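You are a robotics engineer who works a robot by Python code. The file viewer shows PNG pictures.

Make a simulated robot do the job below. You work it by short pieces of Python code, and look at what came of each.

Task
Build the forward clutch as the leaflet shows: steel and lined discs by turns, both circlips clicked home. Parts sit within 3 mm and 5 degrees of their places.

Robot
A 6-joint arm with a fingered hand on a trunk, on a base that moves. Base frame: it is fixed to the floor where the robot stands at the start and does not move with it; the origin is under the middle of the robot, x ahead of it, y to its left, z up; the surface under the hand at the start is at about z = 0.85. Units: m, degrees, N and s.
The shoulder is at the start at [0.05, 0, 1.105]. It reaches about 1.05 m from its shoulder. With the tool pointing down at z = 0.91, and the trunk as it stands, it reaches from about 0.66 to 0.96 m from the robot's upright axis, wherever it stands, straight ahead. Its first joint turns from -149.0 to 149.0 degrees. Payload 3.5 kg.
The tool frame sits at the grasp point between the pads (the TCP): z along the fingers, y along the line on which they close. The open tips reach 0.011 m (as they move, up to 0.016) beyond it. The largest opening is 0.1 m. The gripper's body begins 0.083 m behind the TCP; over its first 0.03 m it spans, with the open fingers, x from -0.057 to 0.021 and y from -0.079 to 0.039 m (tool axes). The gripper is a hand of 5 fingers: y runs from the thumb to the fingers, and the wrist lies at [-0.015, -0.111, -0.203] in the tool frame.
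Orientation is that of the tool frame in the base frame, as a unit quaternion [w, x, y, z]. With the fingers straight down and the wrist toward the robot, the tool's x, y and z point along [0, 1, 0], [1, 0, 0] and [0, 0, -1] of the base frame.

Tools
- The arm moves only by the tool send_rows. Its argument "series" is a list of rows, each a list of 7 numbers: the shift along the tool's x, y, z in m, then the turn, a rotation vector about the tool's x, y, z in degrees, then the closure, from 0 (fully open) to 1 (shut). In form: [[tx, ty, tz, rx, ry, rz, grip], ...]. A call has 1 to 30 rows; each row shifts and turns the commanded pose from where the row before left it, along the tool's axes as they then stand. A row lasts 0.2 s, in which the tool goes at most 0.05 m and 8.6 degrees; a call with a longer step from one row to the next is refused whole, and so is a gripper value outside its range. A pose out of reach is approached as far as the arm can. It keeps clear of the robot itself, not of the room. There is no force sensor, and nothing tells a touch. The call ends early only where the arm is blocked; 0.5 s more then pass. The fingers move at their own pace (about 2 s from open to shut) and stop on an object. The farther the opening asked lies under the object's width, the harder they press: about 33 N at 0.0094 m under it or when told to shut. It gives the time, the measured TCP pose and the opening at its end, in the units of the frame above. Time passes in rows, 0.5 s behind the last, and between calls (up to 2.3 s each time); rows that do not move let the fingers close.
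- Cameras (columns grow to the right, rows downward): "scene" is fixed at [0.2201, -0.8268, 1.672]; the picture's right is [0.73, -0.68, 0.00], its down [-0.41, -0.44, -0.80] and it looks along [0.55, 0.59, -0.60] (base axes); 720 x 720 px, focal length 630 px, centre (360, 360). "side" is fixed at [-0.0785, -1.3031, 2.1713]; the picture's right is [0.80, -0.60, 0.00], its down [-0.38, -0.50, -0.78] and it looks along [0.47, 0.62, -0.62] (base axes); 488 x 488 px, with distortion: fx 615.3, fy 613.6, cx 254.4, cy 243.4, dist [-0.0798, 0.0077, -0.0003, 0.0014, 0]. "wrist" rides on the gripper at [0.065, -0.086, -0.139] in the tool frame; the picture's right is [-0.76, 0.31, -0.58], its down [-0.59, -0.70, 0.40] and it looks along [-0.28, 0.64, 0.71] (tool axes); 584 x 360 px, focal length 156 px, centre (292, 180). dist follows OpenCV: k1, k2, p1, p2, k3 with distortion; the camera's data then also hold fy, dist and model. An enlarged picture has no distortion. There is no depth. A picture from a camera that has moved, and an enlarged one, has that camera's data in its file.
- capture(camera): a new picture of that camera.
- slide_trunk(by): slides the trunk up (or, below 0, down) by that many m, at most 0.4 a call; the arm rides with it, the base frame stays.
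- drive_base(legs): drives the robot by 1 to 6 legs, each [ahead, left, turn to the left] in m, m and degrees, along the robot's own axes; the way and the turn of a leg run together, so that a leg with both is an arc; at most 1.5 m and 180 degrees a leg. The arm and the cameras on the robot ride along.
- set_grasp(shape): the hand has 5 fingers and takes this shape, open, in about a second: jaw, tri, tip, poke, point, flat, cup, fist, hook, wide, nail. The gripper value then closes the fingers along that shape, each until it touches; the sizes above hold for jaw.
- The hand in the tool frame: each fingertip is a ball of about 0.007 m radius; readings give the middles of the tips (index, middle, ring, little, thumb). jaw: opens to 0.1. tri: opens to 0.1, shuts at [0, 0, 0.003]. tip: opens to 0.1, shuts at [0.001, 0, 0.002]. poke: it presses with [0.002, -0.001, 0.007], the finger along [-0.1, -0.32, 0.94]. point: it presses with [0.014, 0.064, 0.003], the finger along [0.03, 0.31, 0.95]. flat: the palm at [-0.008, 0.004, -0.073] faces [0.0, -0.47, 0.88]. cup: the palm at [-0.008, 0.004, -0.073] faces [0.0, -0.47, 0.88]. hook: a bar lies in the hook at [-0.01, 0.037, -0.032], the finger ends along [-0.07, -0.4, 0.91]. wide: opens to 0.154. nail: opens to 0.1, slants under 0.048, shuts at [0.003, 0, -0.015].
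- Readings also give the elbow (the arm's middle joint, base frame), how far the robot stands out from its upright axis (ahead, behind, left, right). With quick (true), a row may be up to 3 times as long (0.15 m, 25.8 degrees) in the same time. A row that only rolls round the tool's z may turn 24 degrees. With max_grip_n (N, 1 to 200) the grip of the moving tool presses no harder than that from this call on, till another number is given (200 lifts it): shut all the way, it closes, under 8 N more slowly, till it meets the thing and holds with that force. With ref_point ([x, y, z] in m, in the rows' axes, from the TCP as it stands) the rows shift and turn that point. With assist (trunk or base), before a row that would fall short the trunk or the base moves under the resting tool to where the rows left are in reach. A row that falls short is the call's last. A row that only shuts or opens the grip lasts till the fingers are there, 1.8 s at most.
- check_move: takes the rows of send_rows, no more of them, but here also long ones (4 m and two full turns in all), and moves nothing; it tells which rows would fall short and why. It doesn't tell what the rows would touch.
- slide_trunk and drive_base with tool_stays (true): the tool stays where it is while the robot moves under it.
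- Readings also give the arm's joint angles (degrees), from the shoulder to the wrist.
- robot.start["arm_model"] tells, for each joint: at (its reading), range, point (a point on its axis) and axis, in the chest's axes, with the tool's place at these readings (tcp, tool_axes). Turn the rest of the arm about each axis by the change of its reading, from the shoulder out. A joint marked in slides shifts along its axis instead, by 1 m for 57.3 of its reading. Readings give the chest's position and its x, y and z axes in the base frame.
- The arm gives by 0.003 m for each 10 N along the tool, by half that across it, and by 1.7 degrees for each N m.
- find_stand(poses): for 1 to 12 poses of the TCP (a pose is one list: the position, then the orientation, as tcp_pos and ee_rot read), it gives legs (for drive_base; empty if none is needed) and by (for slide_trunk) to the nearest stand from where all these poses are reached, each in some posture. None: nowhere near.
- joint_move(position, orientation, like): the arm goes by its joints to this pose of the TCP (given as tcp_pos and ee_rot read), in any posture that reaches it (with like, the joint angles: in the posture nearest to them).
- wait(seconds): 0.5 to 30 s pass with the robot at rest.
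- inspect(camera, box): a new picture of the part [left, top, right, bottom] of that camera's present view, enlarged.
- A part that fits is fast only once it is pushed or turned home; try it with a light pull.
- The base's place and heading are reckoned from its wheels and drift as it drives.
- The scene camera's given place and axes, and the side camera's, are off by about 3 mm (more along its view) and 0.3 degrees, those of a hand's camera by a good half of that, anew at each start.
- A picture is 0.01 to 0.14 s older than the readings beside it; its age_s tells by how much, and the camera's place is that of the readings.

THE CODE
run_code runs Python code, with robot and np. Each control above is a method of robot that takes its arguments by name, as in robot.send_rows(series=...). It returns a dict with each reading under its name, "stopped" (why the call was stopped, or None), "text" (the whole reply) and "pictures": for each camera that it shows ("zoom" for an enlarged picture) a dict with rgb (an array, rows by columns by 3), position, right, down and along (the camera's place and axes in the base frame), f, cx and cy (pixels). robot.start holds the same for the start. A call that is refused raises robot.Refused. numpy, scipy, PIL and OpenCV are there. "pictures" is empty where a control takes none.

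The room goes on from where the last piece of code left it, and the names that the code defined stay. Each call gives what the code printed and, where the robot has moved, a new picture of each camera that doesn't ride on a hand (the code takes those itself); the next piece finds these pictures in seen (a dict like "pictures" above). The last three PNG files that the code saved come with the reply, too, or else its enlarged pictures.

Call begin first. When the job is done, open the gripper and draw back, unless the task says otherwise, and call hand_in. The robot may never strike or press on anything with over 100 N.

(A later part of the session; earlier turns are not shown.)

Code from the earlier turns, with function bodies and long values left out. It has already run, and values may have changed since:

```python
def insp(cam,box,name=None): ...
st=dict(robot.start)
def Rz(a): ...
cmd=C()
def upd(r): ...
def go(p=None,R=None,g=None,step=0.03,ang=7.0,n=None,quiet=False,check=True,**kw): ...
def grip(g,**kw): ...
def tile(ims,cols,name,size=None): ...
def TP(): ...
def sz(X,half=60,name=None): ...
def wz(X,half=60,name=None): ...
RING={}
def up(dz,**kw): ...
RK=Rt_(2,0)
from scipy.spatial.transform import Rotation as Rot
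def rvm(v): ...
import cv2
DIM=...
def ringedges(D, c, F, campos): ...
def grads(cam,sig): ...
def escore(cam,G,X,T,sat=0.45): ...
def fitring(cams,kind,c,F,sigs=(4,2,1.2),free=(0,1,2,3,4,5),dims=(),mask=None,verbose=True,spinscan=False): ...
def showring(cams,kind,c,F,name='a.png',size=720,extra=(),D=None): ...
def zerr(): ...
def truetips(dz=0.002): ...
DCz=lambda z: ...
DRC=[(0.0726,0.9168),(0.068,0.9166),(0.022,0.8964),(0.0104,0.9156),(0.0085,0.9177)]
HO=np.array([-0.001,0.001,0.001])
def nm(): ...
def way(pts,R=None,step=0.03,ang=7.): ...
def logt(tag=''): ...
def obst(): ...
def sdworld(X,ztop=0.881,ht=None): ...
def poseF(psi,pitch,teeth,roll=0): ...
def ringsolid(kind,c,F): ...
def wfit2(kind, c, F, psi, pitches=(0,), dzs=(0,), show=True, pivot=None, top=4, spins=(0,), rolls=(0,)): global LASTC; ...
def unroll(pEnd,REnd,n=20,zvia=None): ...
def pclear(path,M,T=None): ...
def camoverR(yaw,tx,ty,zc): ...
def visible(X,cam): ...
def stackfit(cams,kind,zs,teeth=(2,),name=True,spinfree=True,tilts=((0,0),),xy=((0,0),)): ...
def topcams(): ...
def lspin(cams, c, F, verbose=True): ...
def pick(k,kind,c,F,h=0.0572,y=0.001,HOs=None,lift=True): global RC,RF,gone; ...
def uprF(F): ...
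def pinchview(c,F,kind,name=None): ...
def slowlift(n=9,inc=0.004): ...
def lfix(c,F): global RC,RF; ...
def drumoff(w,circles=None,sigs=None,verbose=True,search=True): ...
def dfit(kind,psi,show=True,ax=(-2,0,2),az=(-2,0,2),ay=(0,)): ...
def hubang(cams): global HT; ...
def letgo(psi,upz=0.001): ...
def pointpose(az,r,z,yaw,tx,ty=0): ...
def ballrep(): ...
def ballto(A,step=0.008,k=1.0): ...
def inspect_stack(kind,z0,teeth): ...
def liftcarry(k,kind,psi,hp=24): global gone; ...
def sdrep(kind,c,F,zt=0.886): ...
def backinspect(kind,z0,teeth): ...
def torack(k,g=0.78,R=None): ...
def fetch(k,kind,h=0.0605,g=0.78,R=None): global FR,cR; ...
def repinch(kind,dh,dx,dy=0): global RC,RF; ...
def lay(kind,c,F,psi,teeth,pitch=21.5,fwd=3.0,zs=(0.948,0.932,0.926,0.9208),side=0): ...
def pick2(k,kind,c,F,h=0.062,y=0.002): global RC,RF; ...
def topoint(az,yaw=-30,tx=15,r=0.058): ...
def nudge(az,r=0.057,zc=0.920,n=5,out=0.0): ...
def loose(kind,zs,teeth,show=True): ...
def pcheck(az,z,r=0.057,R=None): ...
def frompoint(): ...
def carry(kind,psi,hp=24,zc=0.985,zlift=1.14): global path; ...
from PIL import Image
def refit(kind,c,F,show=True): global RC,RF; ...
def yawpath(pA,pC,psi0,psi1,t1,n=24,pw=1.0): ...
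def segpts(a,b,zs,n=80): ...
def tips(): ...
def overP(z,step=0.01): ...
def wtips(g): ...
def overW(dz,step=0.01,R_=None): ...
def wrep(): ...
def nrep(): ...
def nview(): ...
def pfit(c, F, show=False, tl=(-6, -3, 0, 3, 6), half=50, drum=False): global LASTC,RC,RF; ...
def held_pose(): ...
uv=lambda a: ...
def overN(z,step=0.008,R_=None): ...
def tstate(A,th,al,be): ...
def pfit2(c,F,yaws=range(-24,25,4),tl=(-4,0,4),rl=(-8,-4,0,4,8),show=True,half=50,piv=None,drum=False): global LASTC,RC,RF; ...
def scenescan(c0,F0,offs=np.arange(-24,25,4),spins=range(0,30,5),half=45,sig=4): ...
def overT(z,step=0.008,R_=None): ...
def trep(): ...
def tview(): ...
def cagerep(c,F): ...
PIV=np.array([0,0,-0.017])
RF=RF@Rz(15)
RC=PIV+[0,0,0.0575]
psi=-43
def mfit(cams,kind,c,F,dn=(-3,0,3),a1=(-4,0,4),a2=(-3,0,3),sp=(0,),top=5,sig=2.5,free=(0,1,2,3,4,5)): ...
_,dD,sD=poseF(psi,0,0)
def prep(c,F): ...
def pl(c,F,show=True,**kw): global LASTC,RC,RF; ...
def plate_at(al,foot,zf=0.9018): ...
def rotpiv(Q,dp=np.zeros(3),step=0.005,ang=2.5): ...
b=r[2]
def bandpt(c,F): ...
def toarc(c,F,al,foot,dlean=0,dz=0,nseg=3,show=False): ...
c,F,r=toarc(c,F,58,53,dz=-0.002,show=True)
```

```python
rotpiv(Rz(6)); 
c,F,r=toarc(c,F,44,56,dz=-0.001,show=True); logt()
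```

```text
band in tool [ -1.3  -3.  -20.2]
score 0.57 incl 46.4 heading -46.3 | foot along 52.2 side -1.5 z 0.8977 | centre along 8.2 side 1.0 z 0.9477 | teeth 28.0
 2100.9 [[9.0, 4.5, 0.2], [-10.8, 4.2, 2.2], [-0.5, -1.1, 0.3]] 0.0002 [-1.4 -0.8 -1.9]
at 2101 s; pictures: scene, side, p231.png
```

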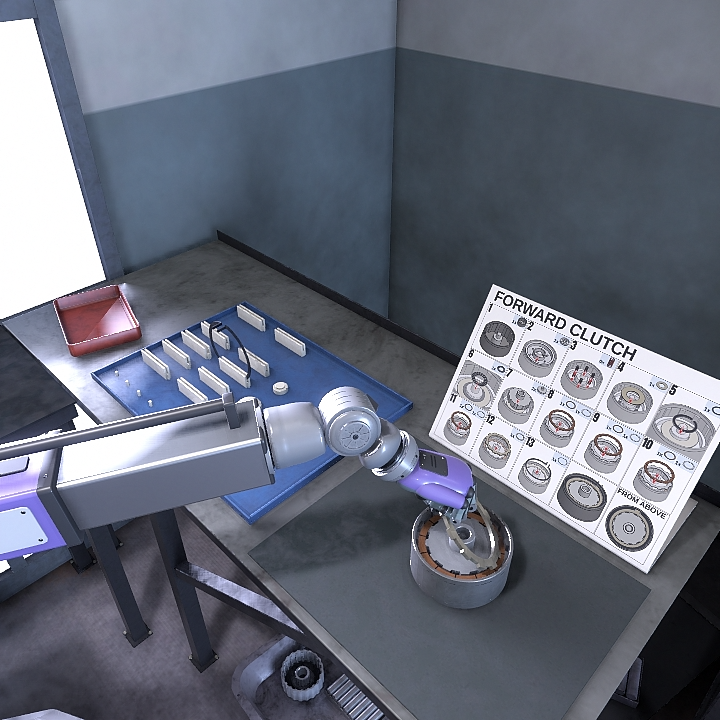

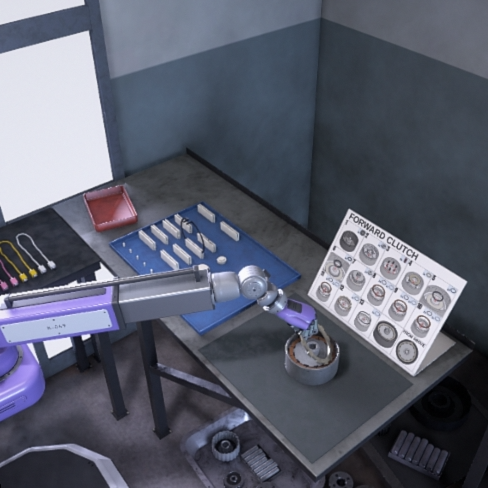

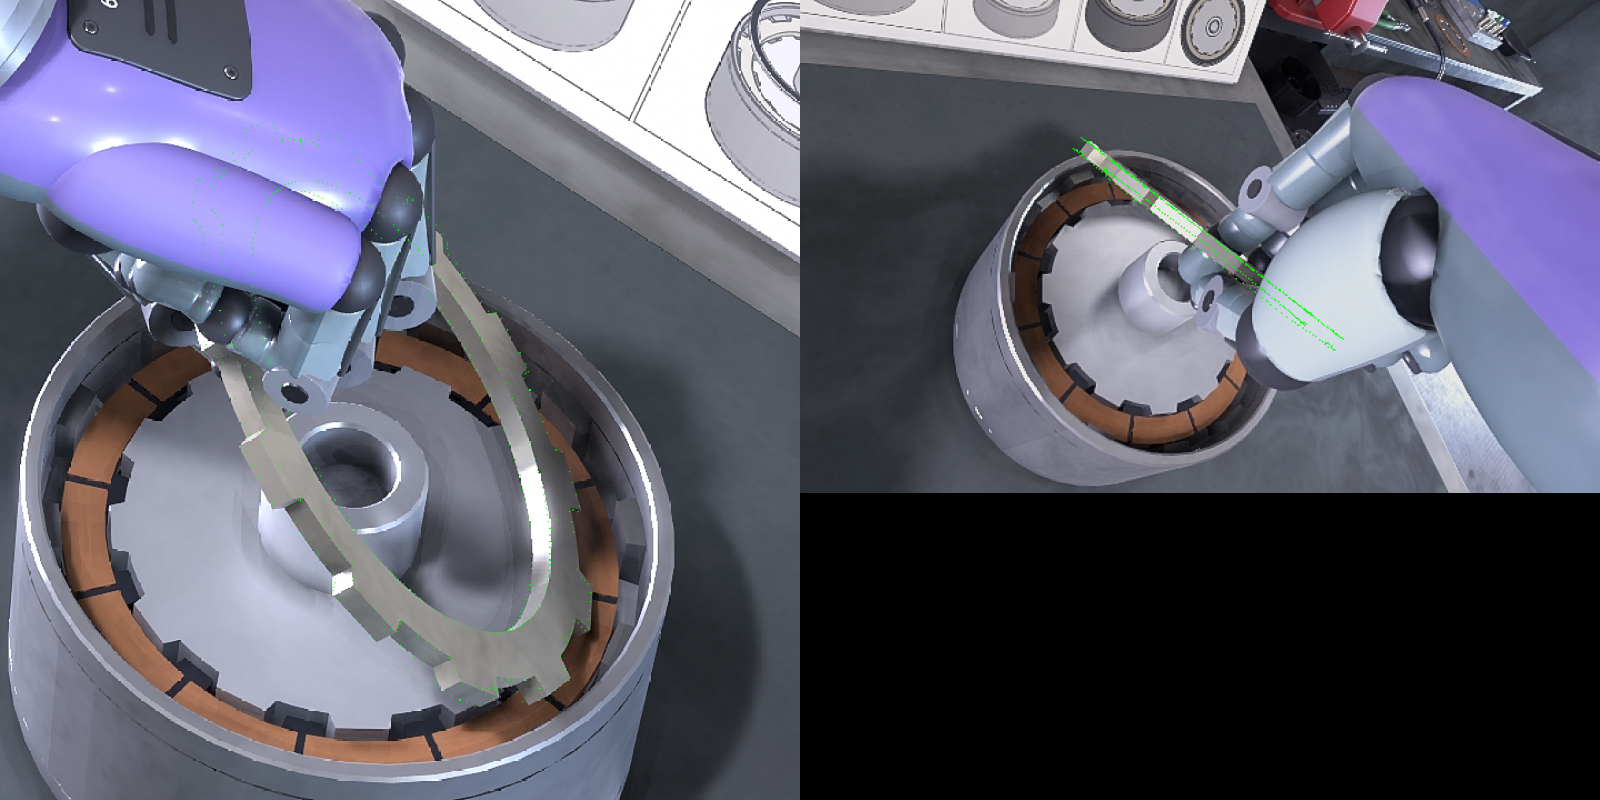

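```python
def pinfoot(c,F,z=0.9017):
    u=np.array(LASTC[0]['position'])-c; return c+u/u[2]*(z-ringsolid('P',c,F)[:,2].min())
c=pinfoot(c,F); r=prep(c,F)
c,F,r=toarc(c,F,31,61,dlean=4,dz=-0.001,show=True); c=pinfoot(c,F); r=prep(c,F); sdrep('P',c,F); logt()
```

```text
incl 46.4 heading -46.3 | foot along 51.4 side -4.4 z 0.9014 | centre along 7.4 side -1.9 z 0.9515 | teeth 28.0
   band in tool [ -1.9  -2.3 -23.8]
score 0.57 incl 31.8 heading -46.7 | foot along 58.1 side -6.7 z 0.9028 | centre along 2.8 side -3.1 z 0.9401 | teeth 27.9
incl 31.8 heading -46.7 | foot along 58.4 side -5.7 z 0.9015 | centre along 3.1 side -2.1 z 0.9388 | teeth 27.9
 clear [spline,hubtooth,wall,hub] [0.7 3.7 1.2 4.5] at az [-70. -41. -97. -48.]
 2102.7 [[9.0, 4.5, 0.2], [-9.7, 2.1, 2.6], [-0.5, -1.1, 0.3]] 0.0002 [ 0.7 -2.5 -1.8]
at 2103 s; pictures: scene, side, p232.png
```

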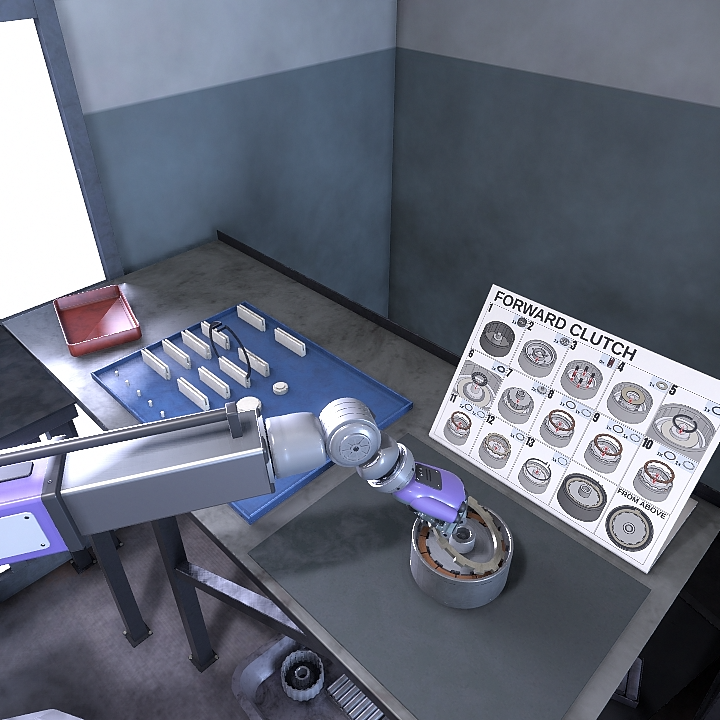

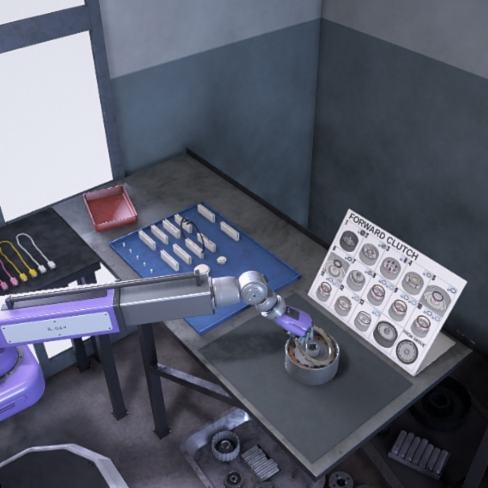

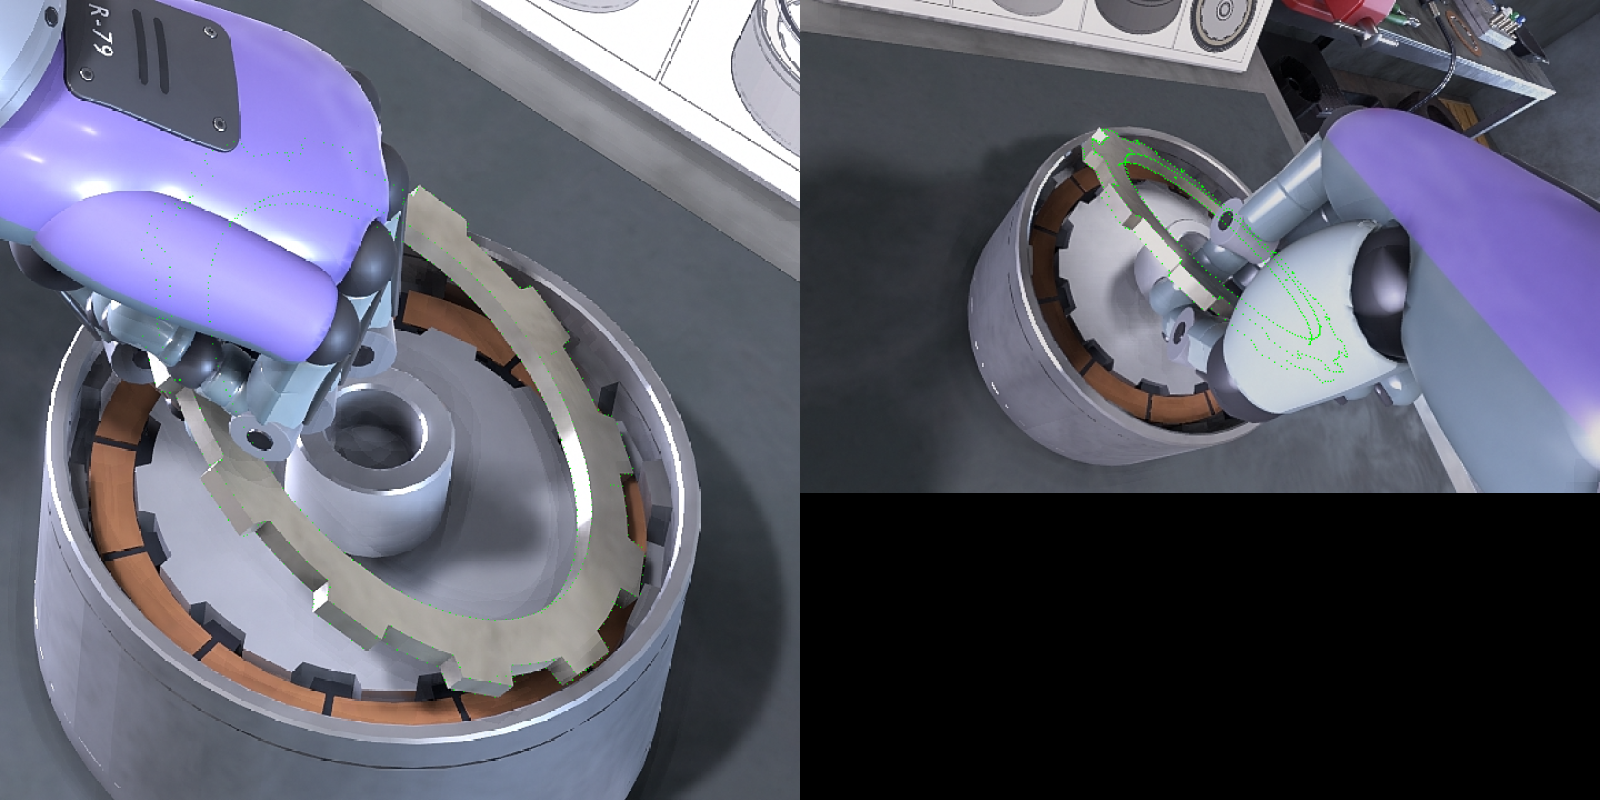

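```python
def pmove(dp,Q=np.eye(3),show=False,**kw):
    global r
    c0,F0=c.copy(),F.copy(); b=r[2]+DCz(0); bp=bandpt(c0,F0); rotpiv(Q,dp,step=0.003)
    Qp=Rot.align_vectors([bp+dp-b],[bp-b])[0].as_matrix()
    c1,F1,_=pl(b+Qp@(c0-b),Qp@F0,show=show,dn=(-2,0,2),a1=(-2,0,2),a2=(-2,0,2),sp=(-3,0,3),**kw); c1=pinfoot(c1,F1); r=prep(c1,F1); sdrep('P',c1,F1); return c1,F1
c,F=pmove(-sD*0.009,Rz(4))
c,F=pmove(-sD*0.008,Rz(4),show=True); logt()
```

```text
score 0.56 incl 32.4 heading -43.7 | foot along 56.7 side -6.1 z 0.9017 | centre along 1.8 side -5.4 z 0.9396 | teeth 1.3
incl 32.4 heading -43.7 | foot along 56.8 side -5.9 z 0.9014 | centre along 1.8 side -5.2 z 0.9393 | teeth 1.3
 clear [spline,hubtooth,wall,hub] [0.7 1.7 0.1 4.6] at az [-70. -41. -96. -51.]
score 0.47 incl 31.4 heading -44.2 | foot along 54.5 side -9.0 z 0.9035 | centre along -1.1 side -7.9 z 0.9404 | teeth 5.2
incl 31.4 heading -44.2 | foot along 54.9 side -7.7 z 0.9018 | centre along -0.7 side -6.5 z 0.9387 | teeth 5.2
 clear [spline,hubtooth,wall,hub] [ 2.6 -0.1  0.   2.7] at az [-68. -40. -97. -37.]
 2104.9 [[9.0, 4.5, 0.2], [-9.7, 2.1, 2.6], [-0.5, -1.1, 0.3]] 0.0002 [ 0.4 -1.1 -2.8]
at 2105 s; pictures: scene, side, p233.png
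```

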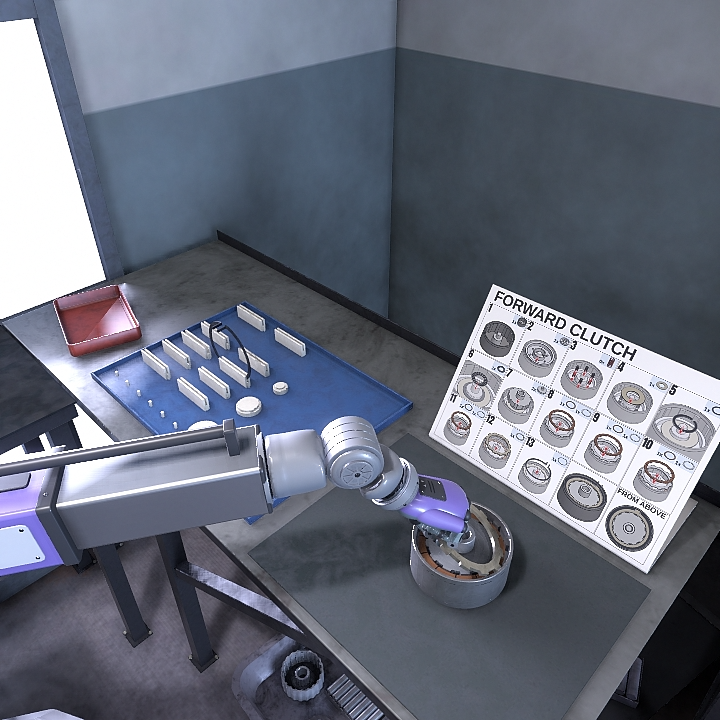

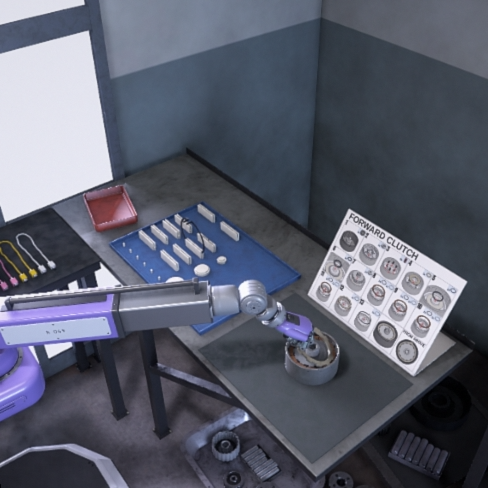

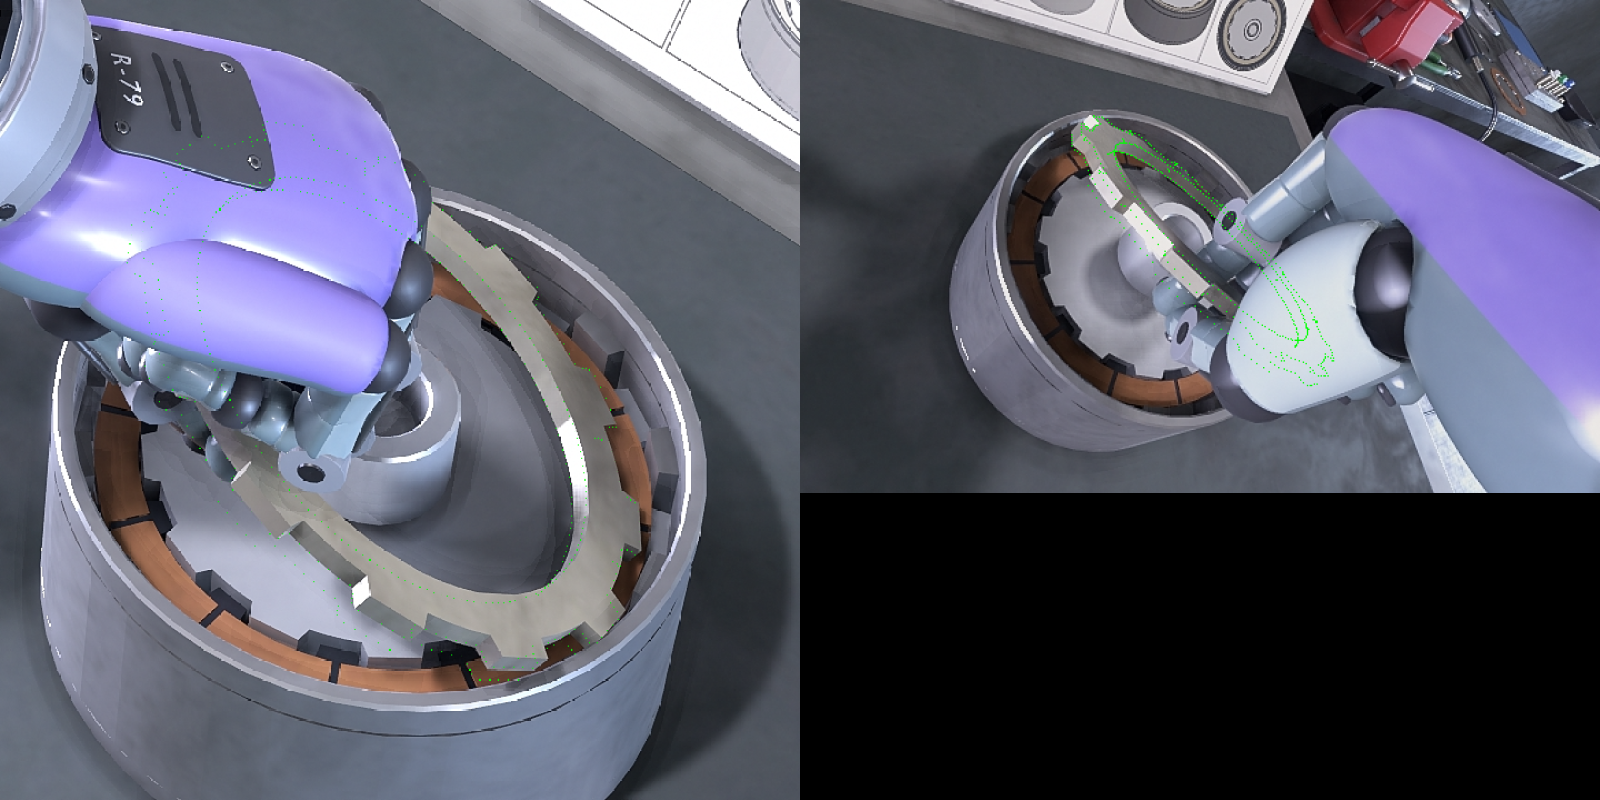

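```python
c,F,_=pl(c,F,show=False,dn=(-2,0,2),a1=(-5,0,5),a2=(-5,0,5),sp=(-2,0,2),top=8); c=pinfoot(c,F); r=prep(c,F); sdrep('P',c,F)
c,F=pmove(sD*0.007,Rz(-2))
c,F=pmove(sD*0.006,Rz(-2),show=True); logt()
```

```text
score 0.55 incl 33.1 heading -40.7 | foot along 54.7 side -5.0 z 0.9033 | centre along 0.2 side -7.2 z 0.9418 | teeth 5.8
incl 33.1 heading -40.7 | foot along 55.1 side -3.7 z 0.9016 | centre along 0.6 side -5.9 z 0.9401 | teeth 5.8
 clear [spline,hubtooth,wall,hub] [ 2.5 -0.2  0.4  2.8] at az [-67. -40. -94. -37.]
score 0.57 incl 31.6 heading -39.9 | foot along 58.3 side -0.6 z 0.9024 | centre along 2.9 side -3.6 z 0.9395 | teeth 4.8
incl 31.6 heading -39.9 | foot along 58.5 side 0.2 z 0.9015 | centre along 3.1 side -2.8 z 0.9385 | teeth 4.8
 clear [spline,hubtooth,wall,hub] [2.7 3.3 0.4 4.5] at az [-66. -38. -91. -43.]
score 0.59 incl 30.1 heading -42.8 | foot along 61.9 side -0.8 z 0.9024 | centre along 5.4 side -0.9 z 0.9380 | teeth 2.1
incl 30.1 heading -42.8 | foot along 62.1 side 0.0 z 0.9014 | centre along 5.7 side -0.1 z 0.9370 | teeth 2.1
 clear [spline,hubtooth,wall,hub] [2.5 4.1 0.5 4.4] at az [-20. -42. -90. -42.]
 2106.8 [[8.3, 4.1, 1.3], [-8.5, 3.5, 1.5], [0.3, -2.3, 0.7]] 0.0002 [-1.6 -1.9 -1.8]
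at 2107 s; pictures: scene, side, p234.png
```

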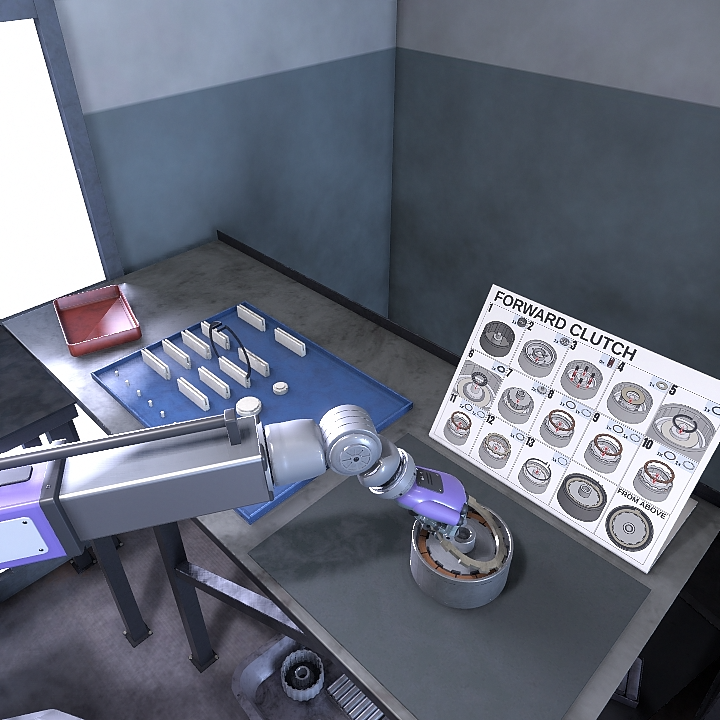

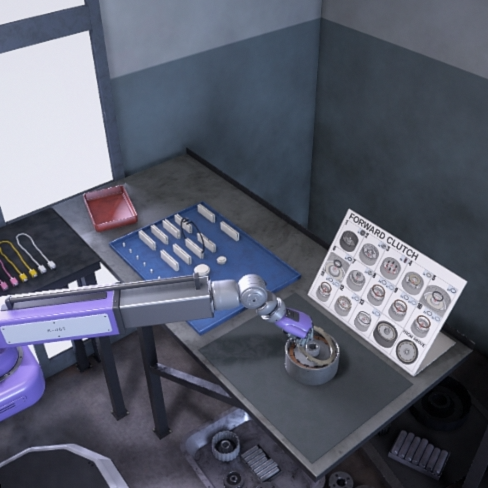

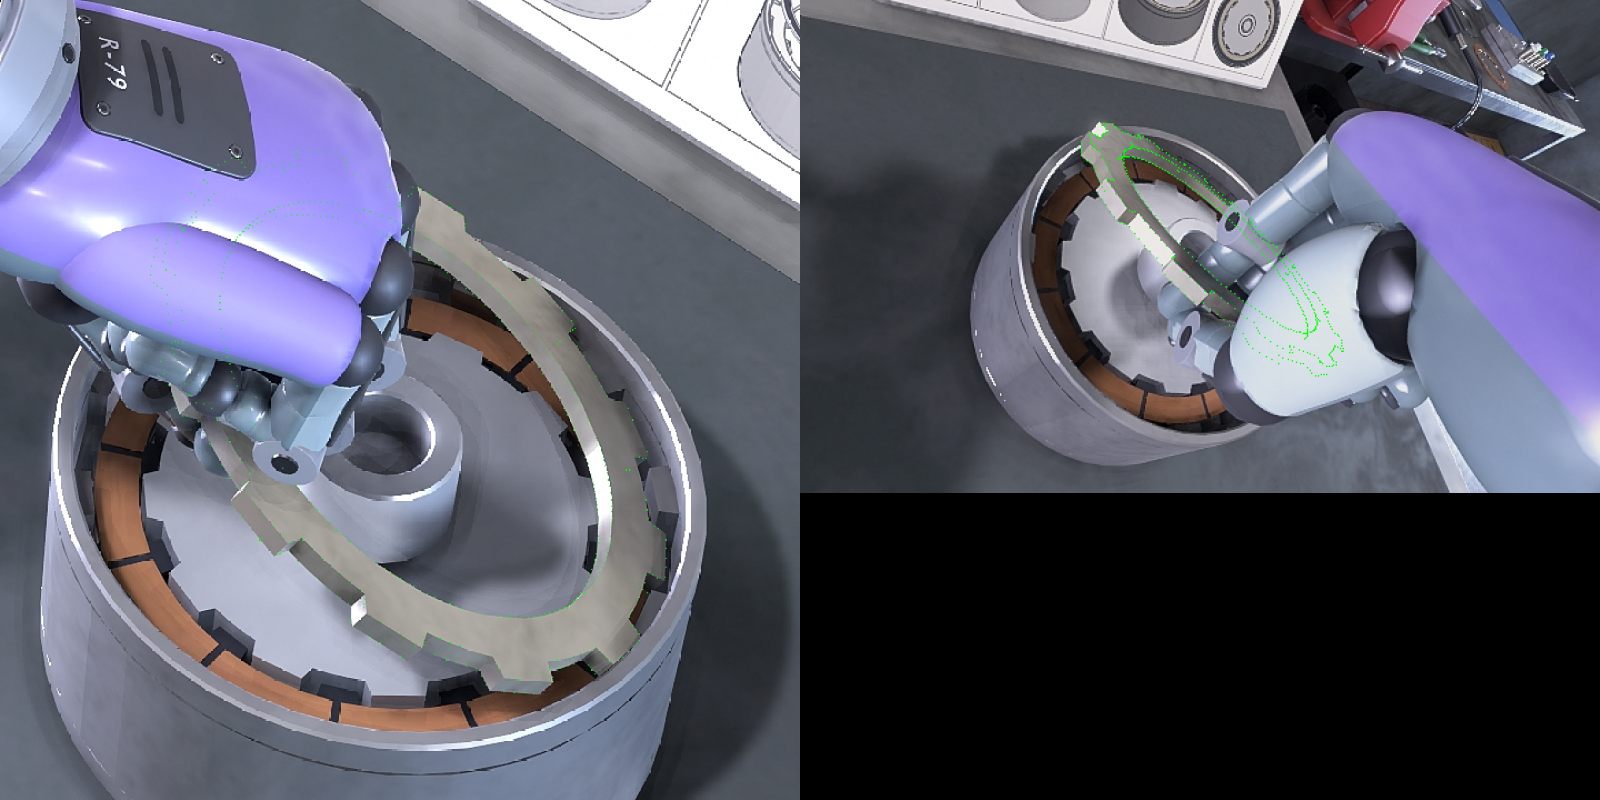

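```python
def hrep():
    p,R=TP(); t=truetips()-DCz(0); print('TCP along %.1f side %.1f z %.4f | tips along'%((p+HO-DCz(0))@dD*1000,(p+HO-DCz(0))@sD*1000,(p+HO)[2]),(t@dD*1000).round(1),'z',t[:,2].round(4),'zerr %.1f'%zerr(), 'lean %.1f'%np.degrees(R[:,2]@dD))
hrep(); p,R=TP(); o=p+HO-DCz(0)
c,F=pmove(dD*(-0.0505-o@dD)+[0,0,0.931-o[2]],rvm(sD*3)); hrep()
grip(0.93,max_grip_n=200); upd(robot.wait(seconds=0.7)); logt(); hrep()
cc,Fp=plate_at(19,65); c,F,_=pl(cc,Fp,dn=(-6,-3,0,3,6),a1=(-3,0,3),a2=(-3,0,3),sp=(0,)); c=pinfoot(c,F); r=prep(c,F); sdrep('P',c,F)
```

```text
TCP along -40.4 side -2.4 z 0.9432 | tips along [-36.6 -36.3 -42.6] z [0.9402 0.9398 0.9404] zerr -1.8 lean 2.9
score 0.59 incl 22.1 heading -42.8 | foot along 62.4 side 0.4 z 0.9021 | centre along 1.6 side 0.2 z 0.9296 | teeth 1.8
incl 22.1 heading -42.8 | foot along 62.5 side 0.8 z 0.9015 | centre along 1.7 side 0.7 z 0.9290 | teeth 1.8
 clear [spline,hubtooth,wall,hub] [2.  2.4 0.8 2.7] at az [-20. -41.   7. -44.]
TCP along -51.1 side -1.7 z 0.9318 | tips along [-47.3 -47.2 -54.7] z [0.9292 0.9281 0.9284] zerr -3.2 lean -0.1
 2110.3 [[9.1, 8.8, 3.7], [-8.8, 6.9, 1.2], [1.3, -7.3, 1.3]] 0.0058 [-0.8 -0.7 -2.8]
TCP along -51.2 side -1.7 z 0.9320 | tips along [-42.9 -43.8 -58.5] z [0.9264 0.9286 0.9287] zerr -2.8 lean -0.1
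score 0.59 incl 18.0 heading -42.9 | foot along 65.2 side -0.3 z 0.9009 | centre along 2.5 side -0.5 z 0.9240 | teeth 2.0
incl 18.0 heading -42.9 | foot along 65.1 side -0.8 z 0.9015 | centre along 2.4 side -1.0 z 0.9246 | teeth 2.0
 clear [spline,hubtooth,wall,hub] [ 1.   1.5 -0.5  3.6] at az [-44. -43. -93. -39.]
at 2110 s; pictures: scene, side, p235.png
```

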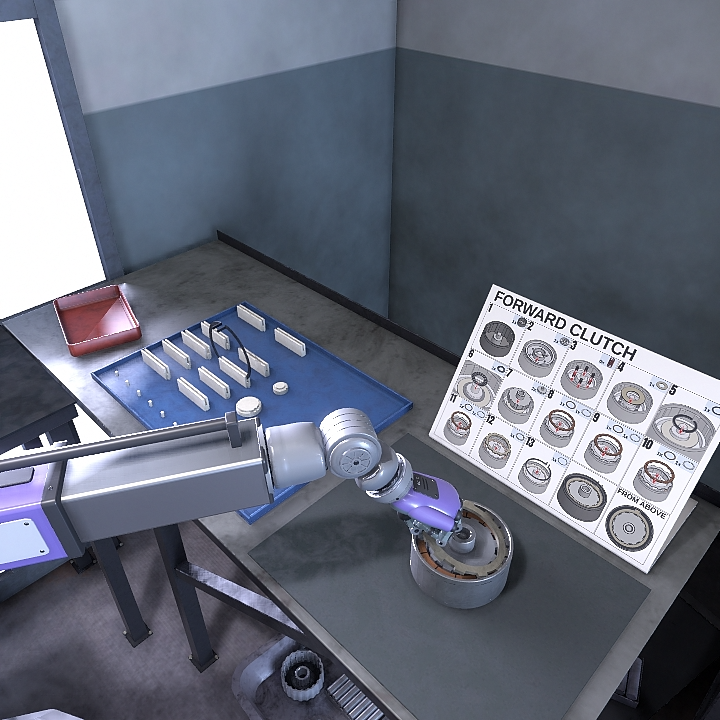

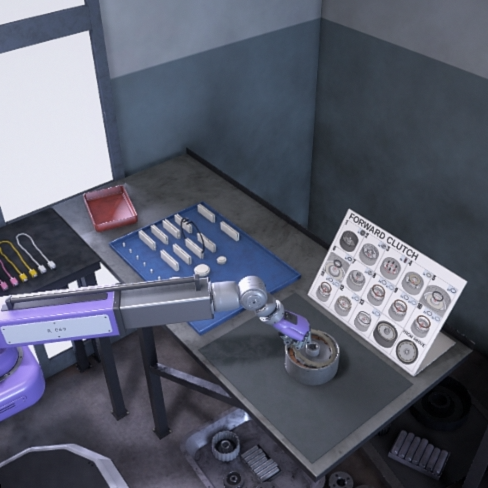

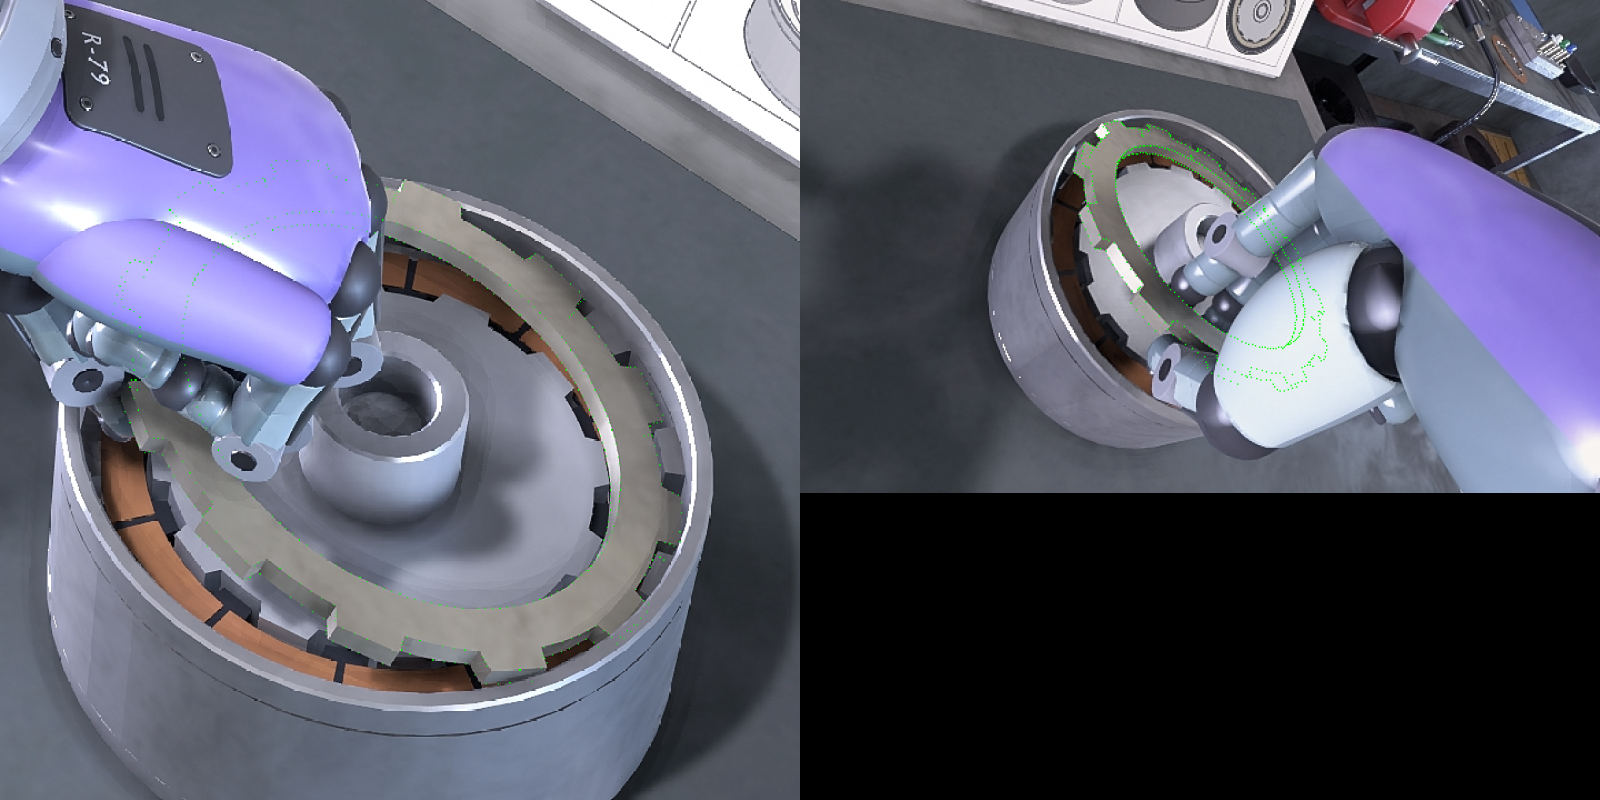

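```python
ims=[]
go(cmd.p-dD*0.002+sD*0.0008+[0,0,-0.002],g=0.895,n=2,quiet=True); upd(robot.wait(seconds=0.5)); logt(); hrep(); ims.append(sz(DCz(0.91),55)['rgb'])
go(cmd.p-dD*0.0015,g=0.86,n=2,quiet=True); upd(robot.wait(seconds=0.5)); logt(); hrep(); ims.append(sz(DCz(0.91),55)['rgb'])
go(cmd.p-dD*0.001,g=0.80,n=2,quiet=True); upd(robot.wait(seconds=0.5)); logt(); hrep(); ims.append(sz(DCz(0.91),55)['rgb']); ims.append(wz(DCz(0.91),100)['rgb'])
tile(ims,2,nm(),size=750)
```

```text
2111.7 [[7.9, 12.1, 3.3], [-8.5, 11.8, 2.8], [0.8, -13.5, 3.2]] 0.0138 [ 0.5 -1.6 -1.4]
TCP along -52.7 side -0.5 z 0.9303 | tips along [-41.  -40.4 -66.2] z [0.9251 0.9254 0.9251] zerr -1.4 lean -0.1
 2112.9 [[9.6, 14.1, 4.2], [-9.3, 13.5, 3.5], [-0.2, -14.0, 2.1]] 0.0146 [-0.8 -2.5 -2.4]
TCP along -54.3 side -1.3 z 0.9298 | tips along [-40.7 -40.4 -68.3] z [0.9237 0.9241 0.9257] zerr -2.4 lean -0.1
 2114.4 [[9.0, 17.1, 3.8], [-9.2, 17.4, 3.5], [-0.2, -15.2, 2.1]] 0.0193 [ 1.3 -4.  -0.7]
TCP along -54.0 side -1.1 z 0.9306 | tips along [-37.4 -36.2 -69.2] z [0.925  0.925  0.9265] zerr -0.7 lean -0.0
at 2114 s; pictures: scene, side, p236.png
```

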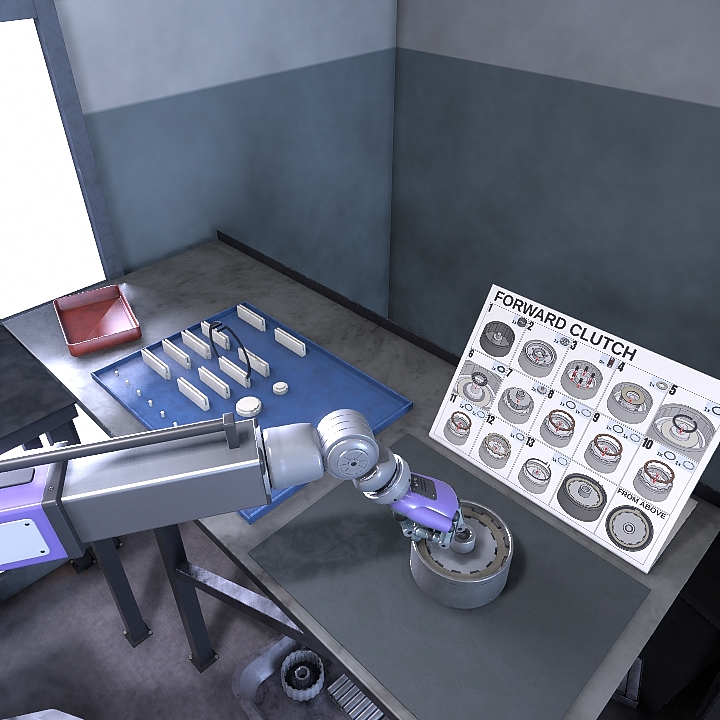

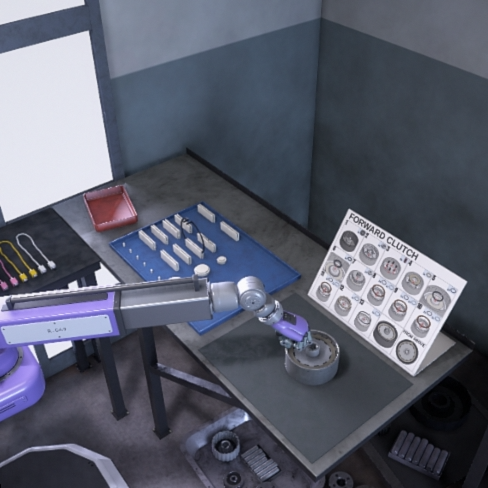

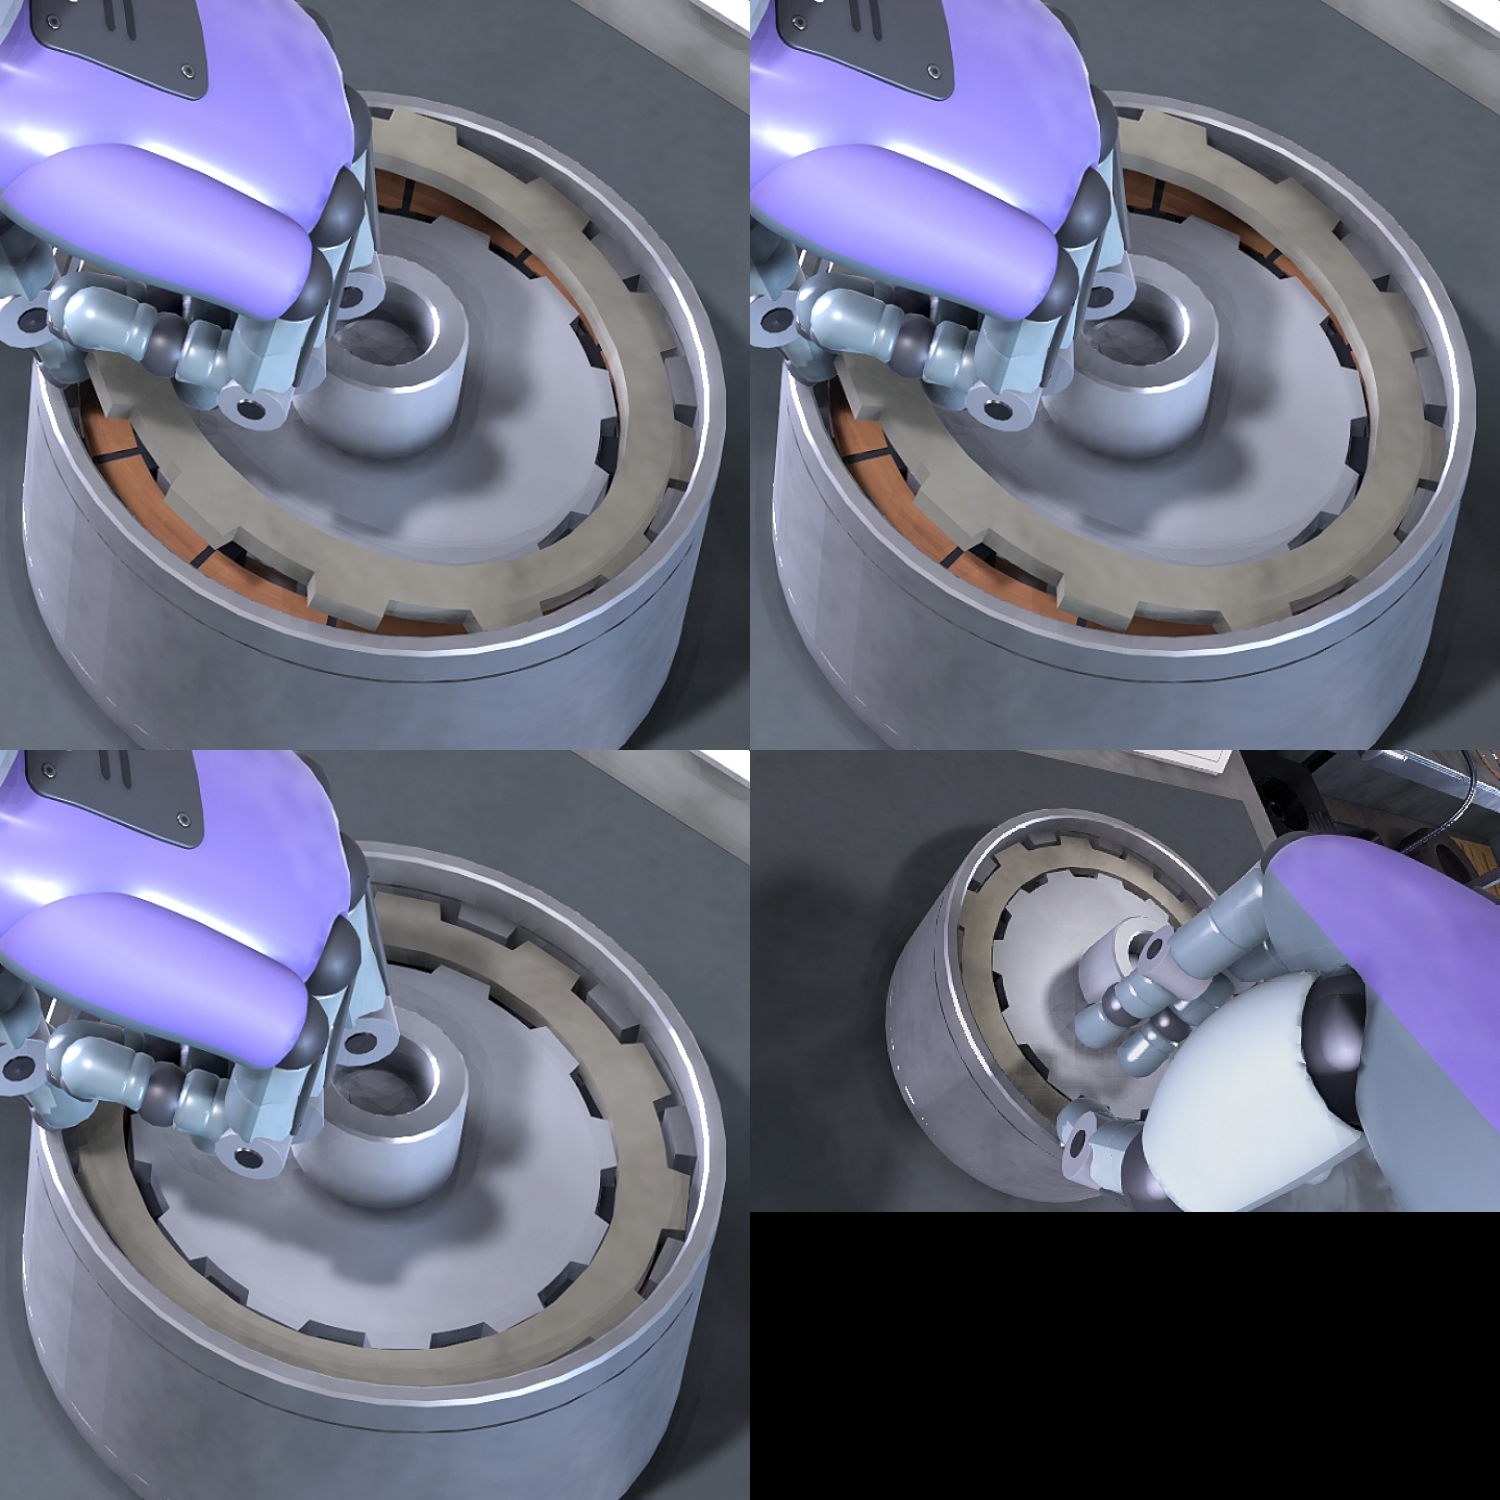

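```python
up(0.015,step=0.005,quiet=True); up(0.05,step=0.02,quiet=True)
r_=inspect_stack('P',0.9042,(0,2,4))
```

```text
HO [-0.5 -1.  -1. ] score 0.817
score 0.91 off -0.7 0.5 z 0.9041 tilt -0.2 0.3 teeth 2.2
hub teeth 16.0 off [0.3 0.5]
at 2118 s; pictures: scene, side, p237.png
```

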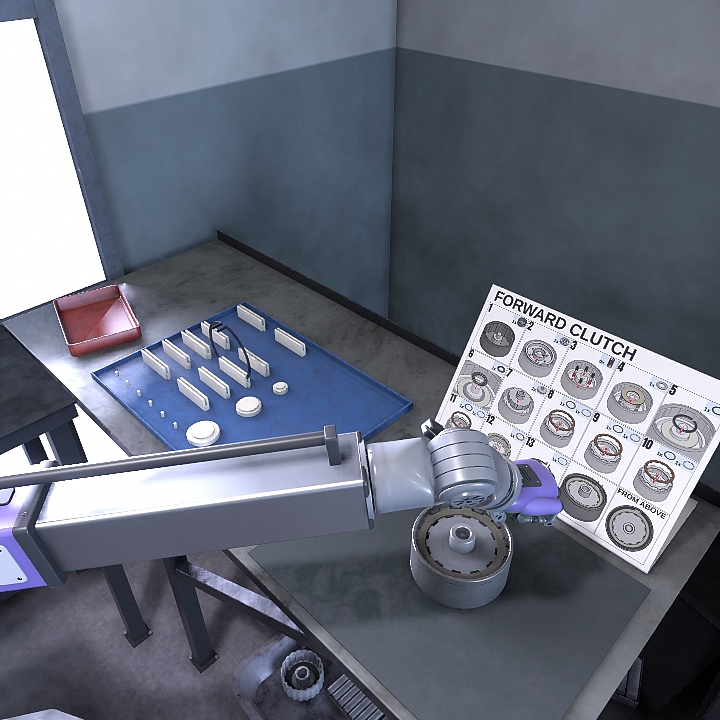

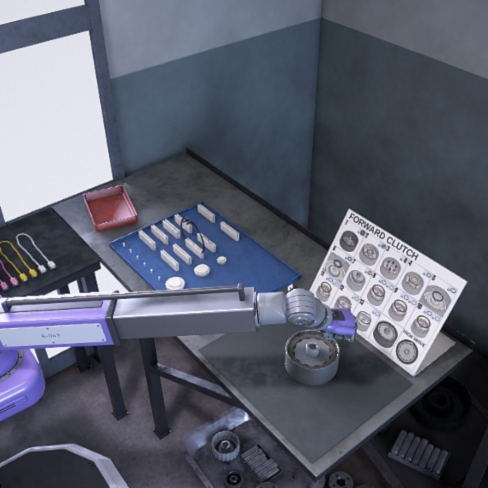

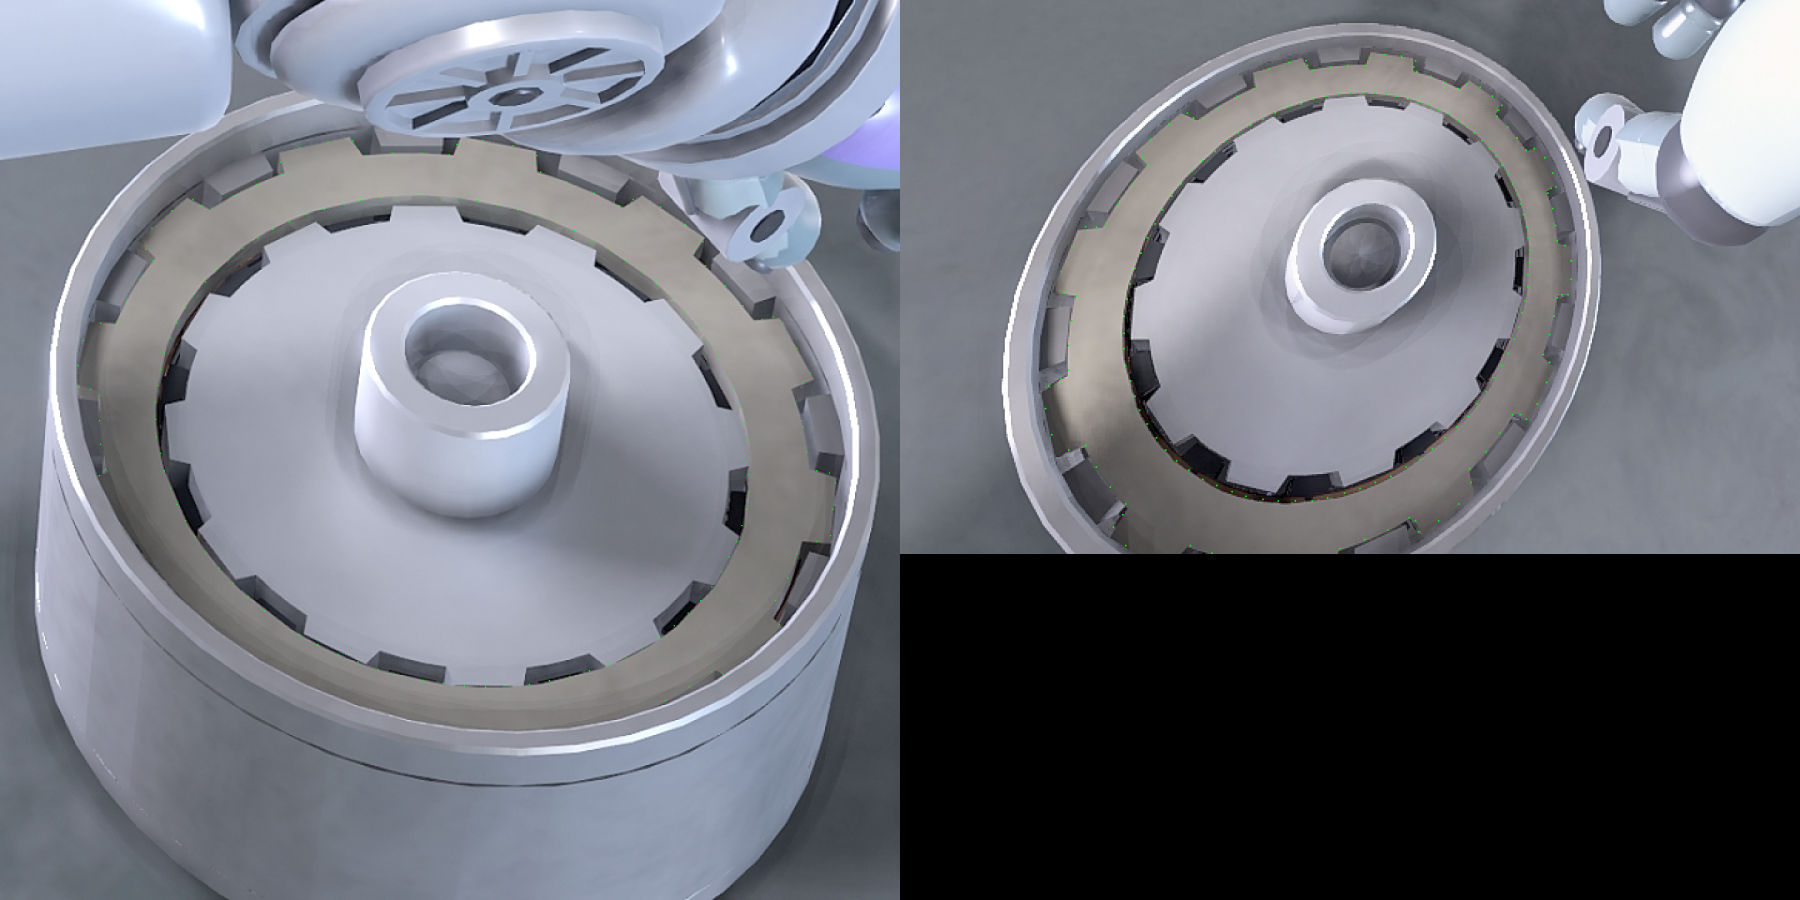

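```python
print(DIM['C'])
pa=RING['CL']+[-0.005,-0.002,0.135]
way([(np.r_[cmd.p[:2],1.07],cmd.R),(np.r_[pa[:2],1.07],RK),(pa,RK)],step=0.04); HO[:]=[0,0.001,0]; logt()
a=insp('scene',[505,440,675,565],None)['rgb']; b=sz(RING['CL'],42)['rgb']; w=wz(RING['CL']+[0,0,0.02],90)['rgb']
Image.fromarray(cv2.resize(a,None,fx=2,fy=2,interpolation=cv2.INTER_CUBIC)).save(nm()); tile([np.clip(255*(x/255.)**0.6,0,255).astype(np.uint8) for x in (b,w)],2,nm(),size=900)
```

```text
{'Ri': 0.0225, 'Ro': 0.0286, 't': 0.0024}
 2123.2 [[9.0, 17.1, 3.8], [-9.2, 17.4, 3.5], [-0.2, -18.2, 3.9]] 0.0187 [ 4.4 -2.5  0.4]
at 2123 s; pictures: scene, side, p238.png, p239.png
```

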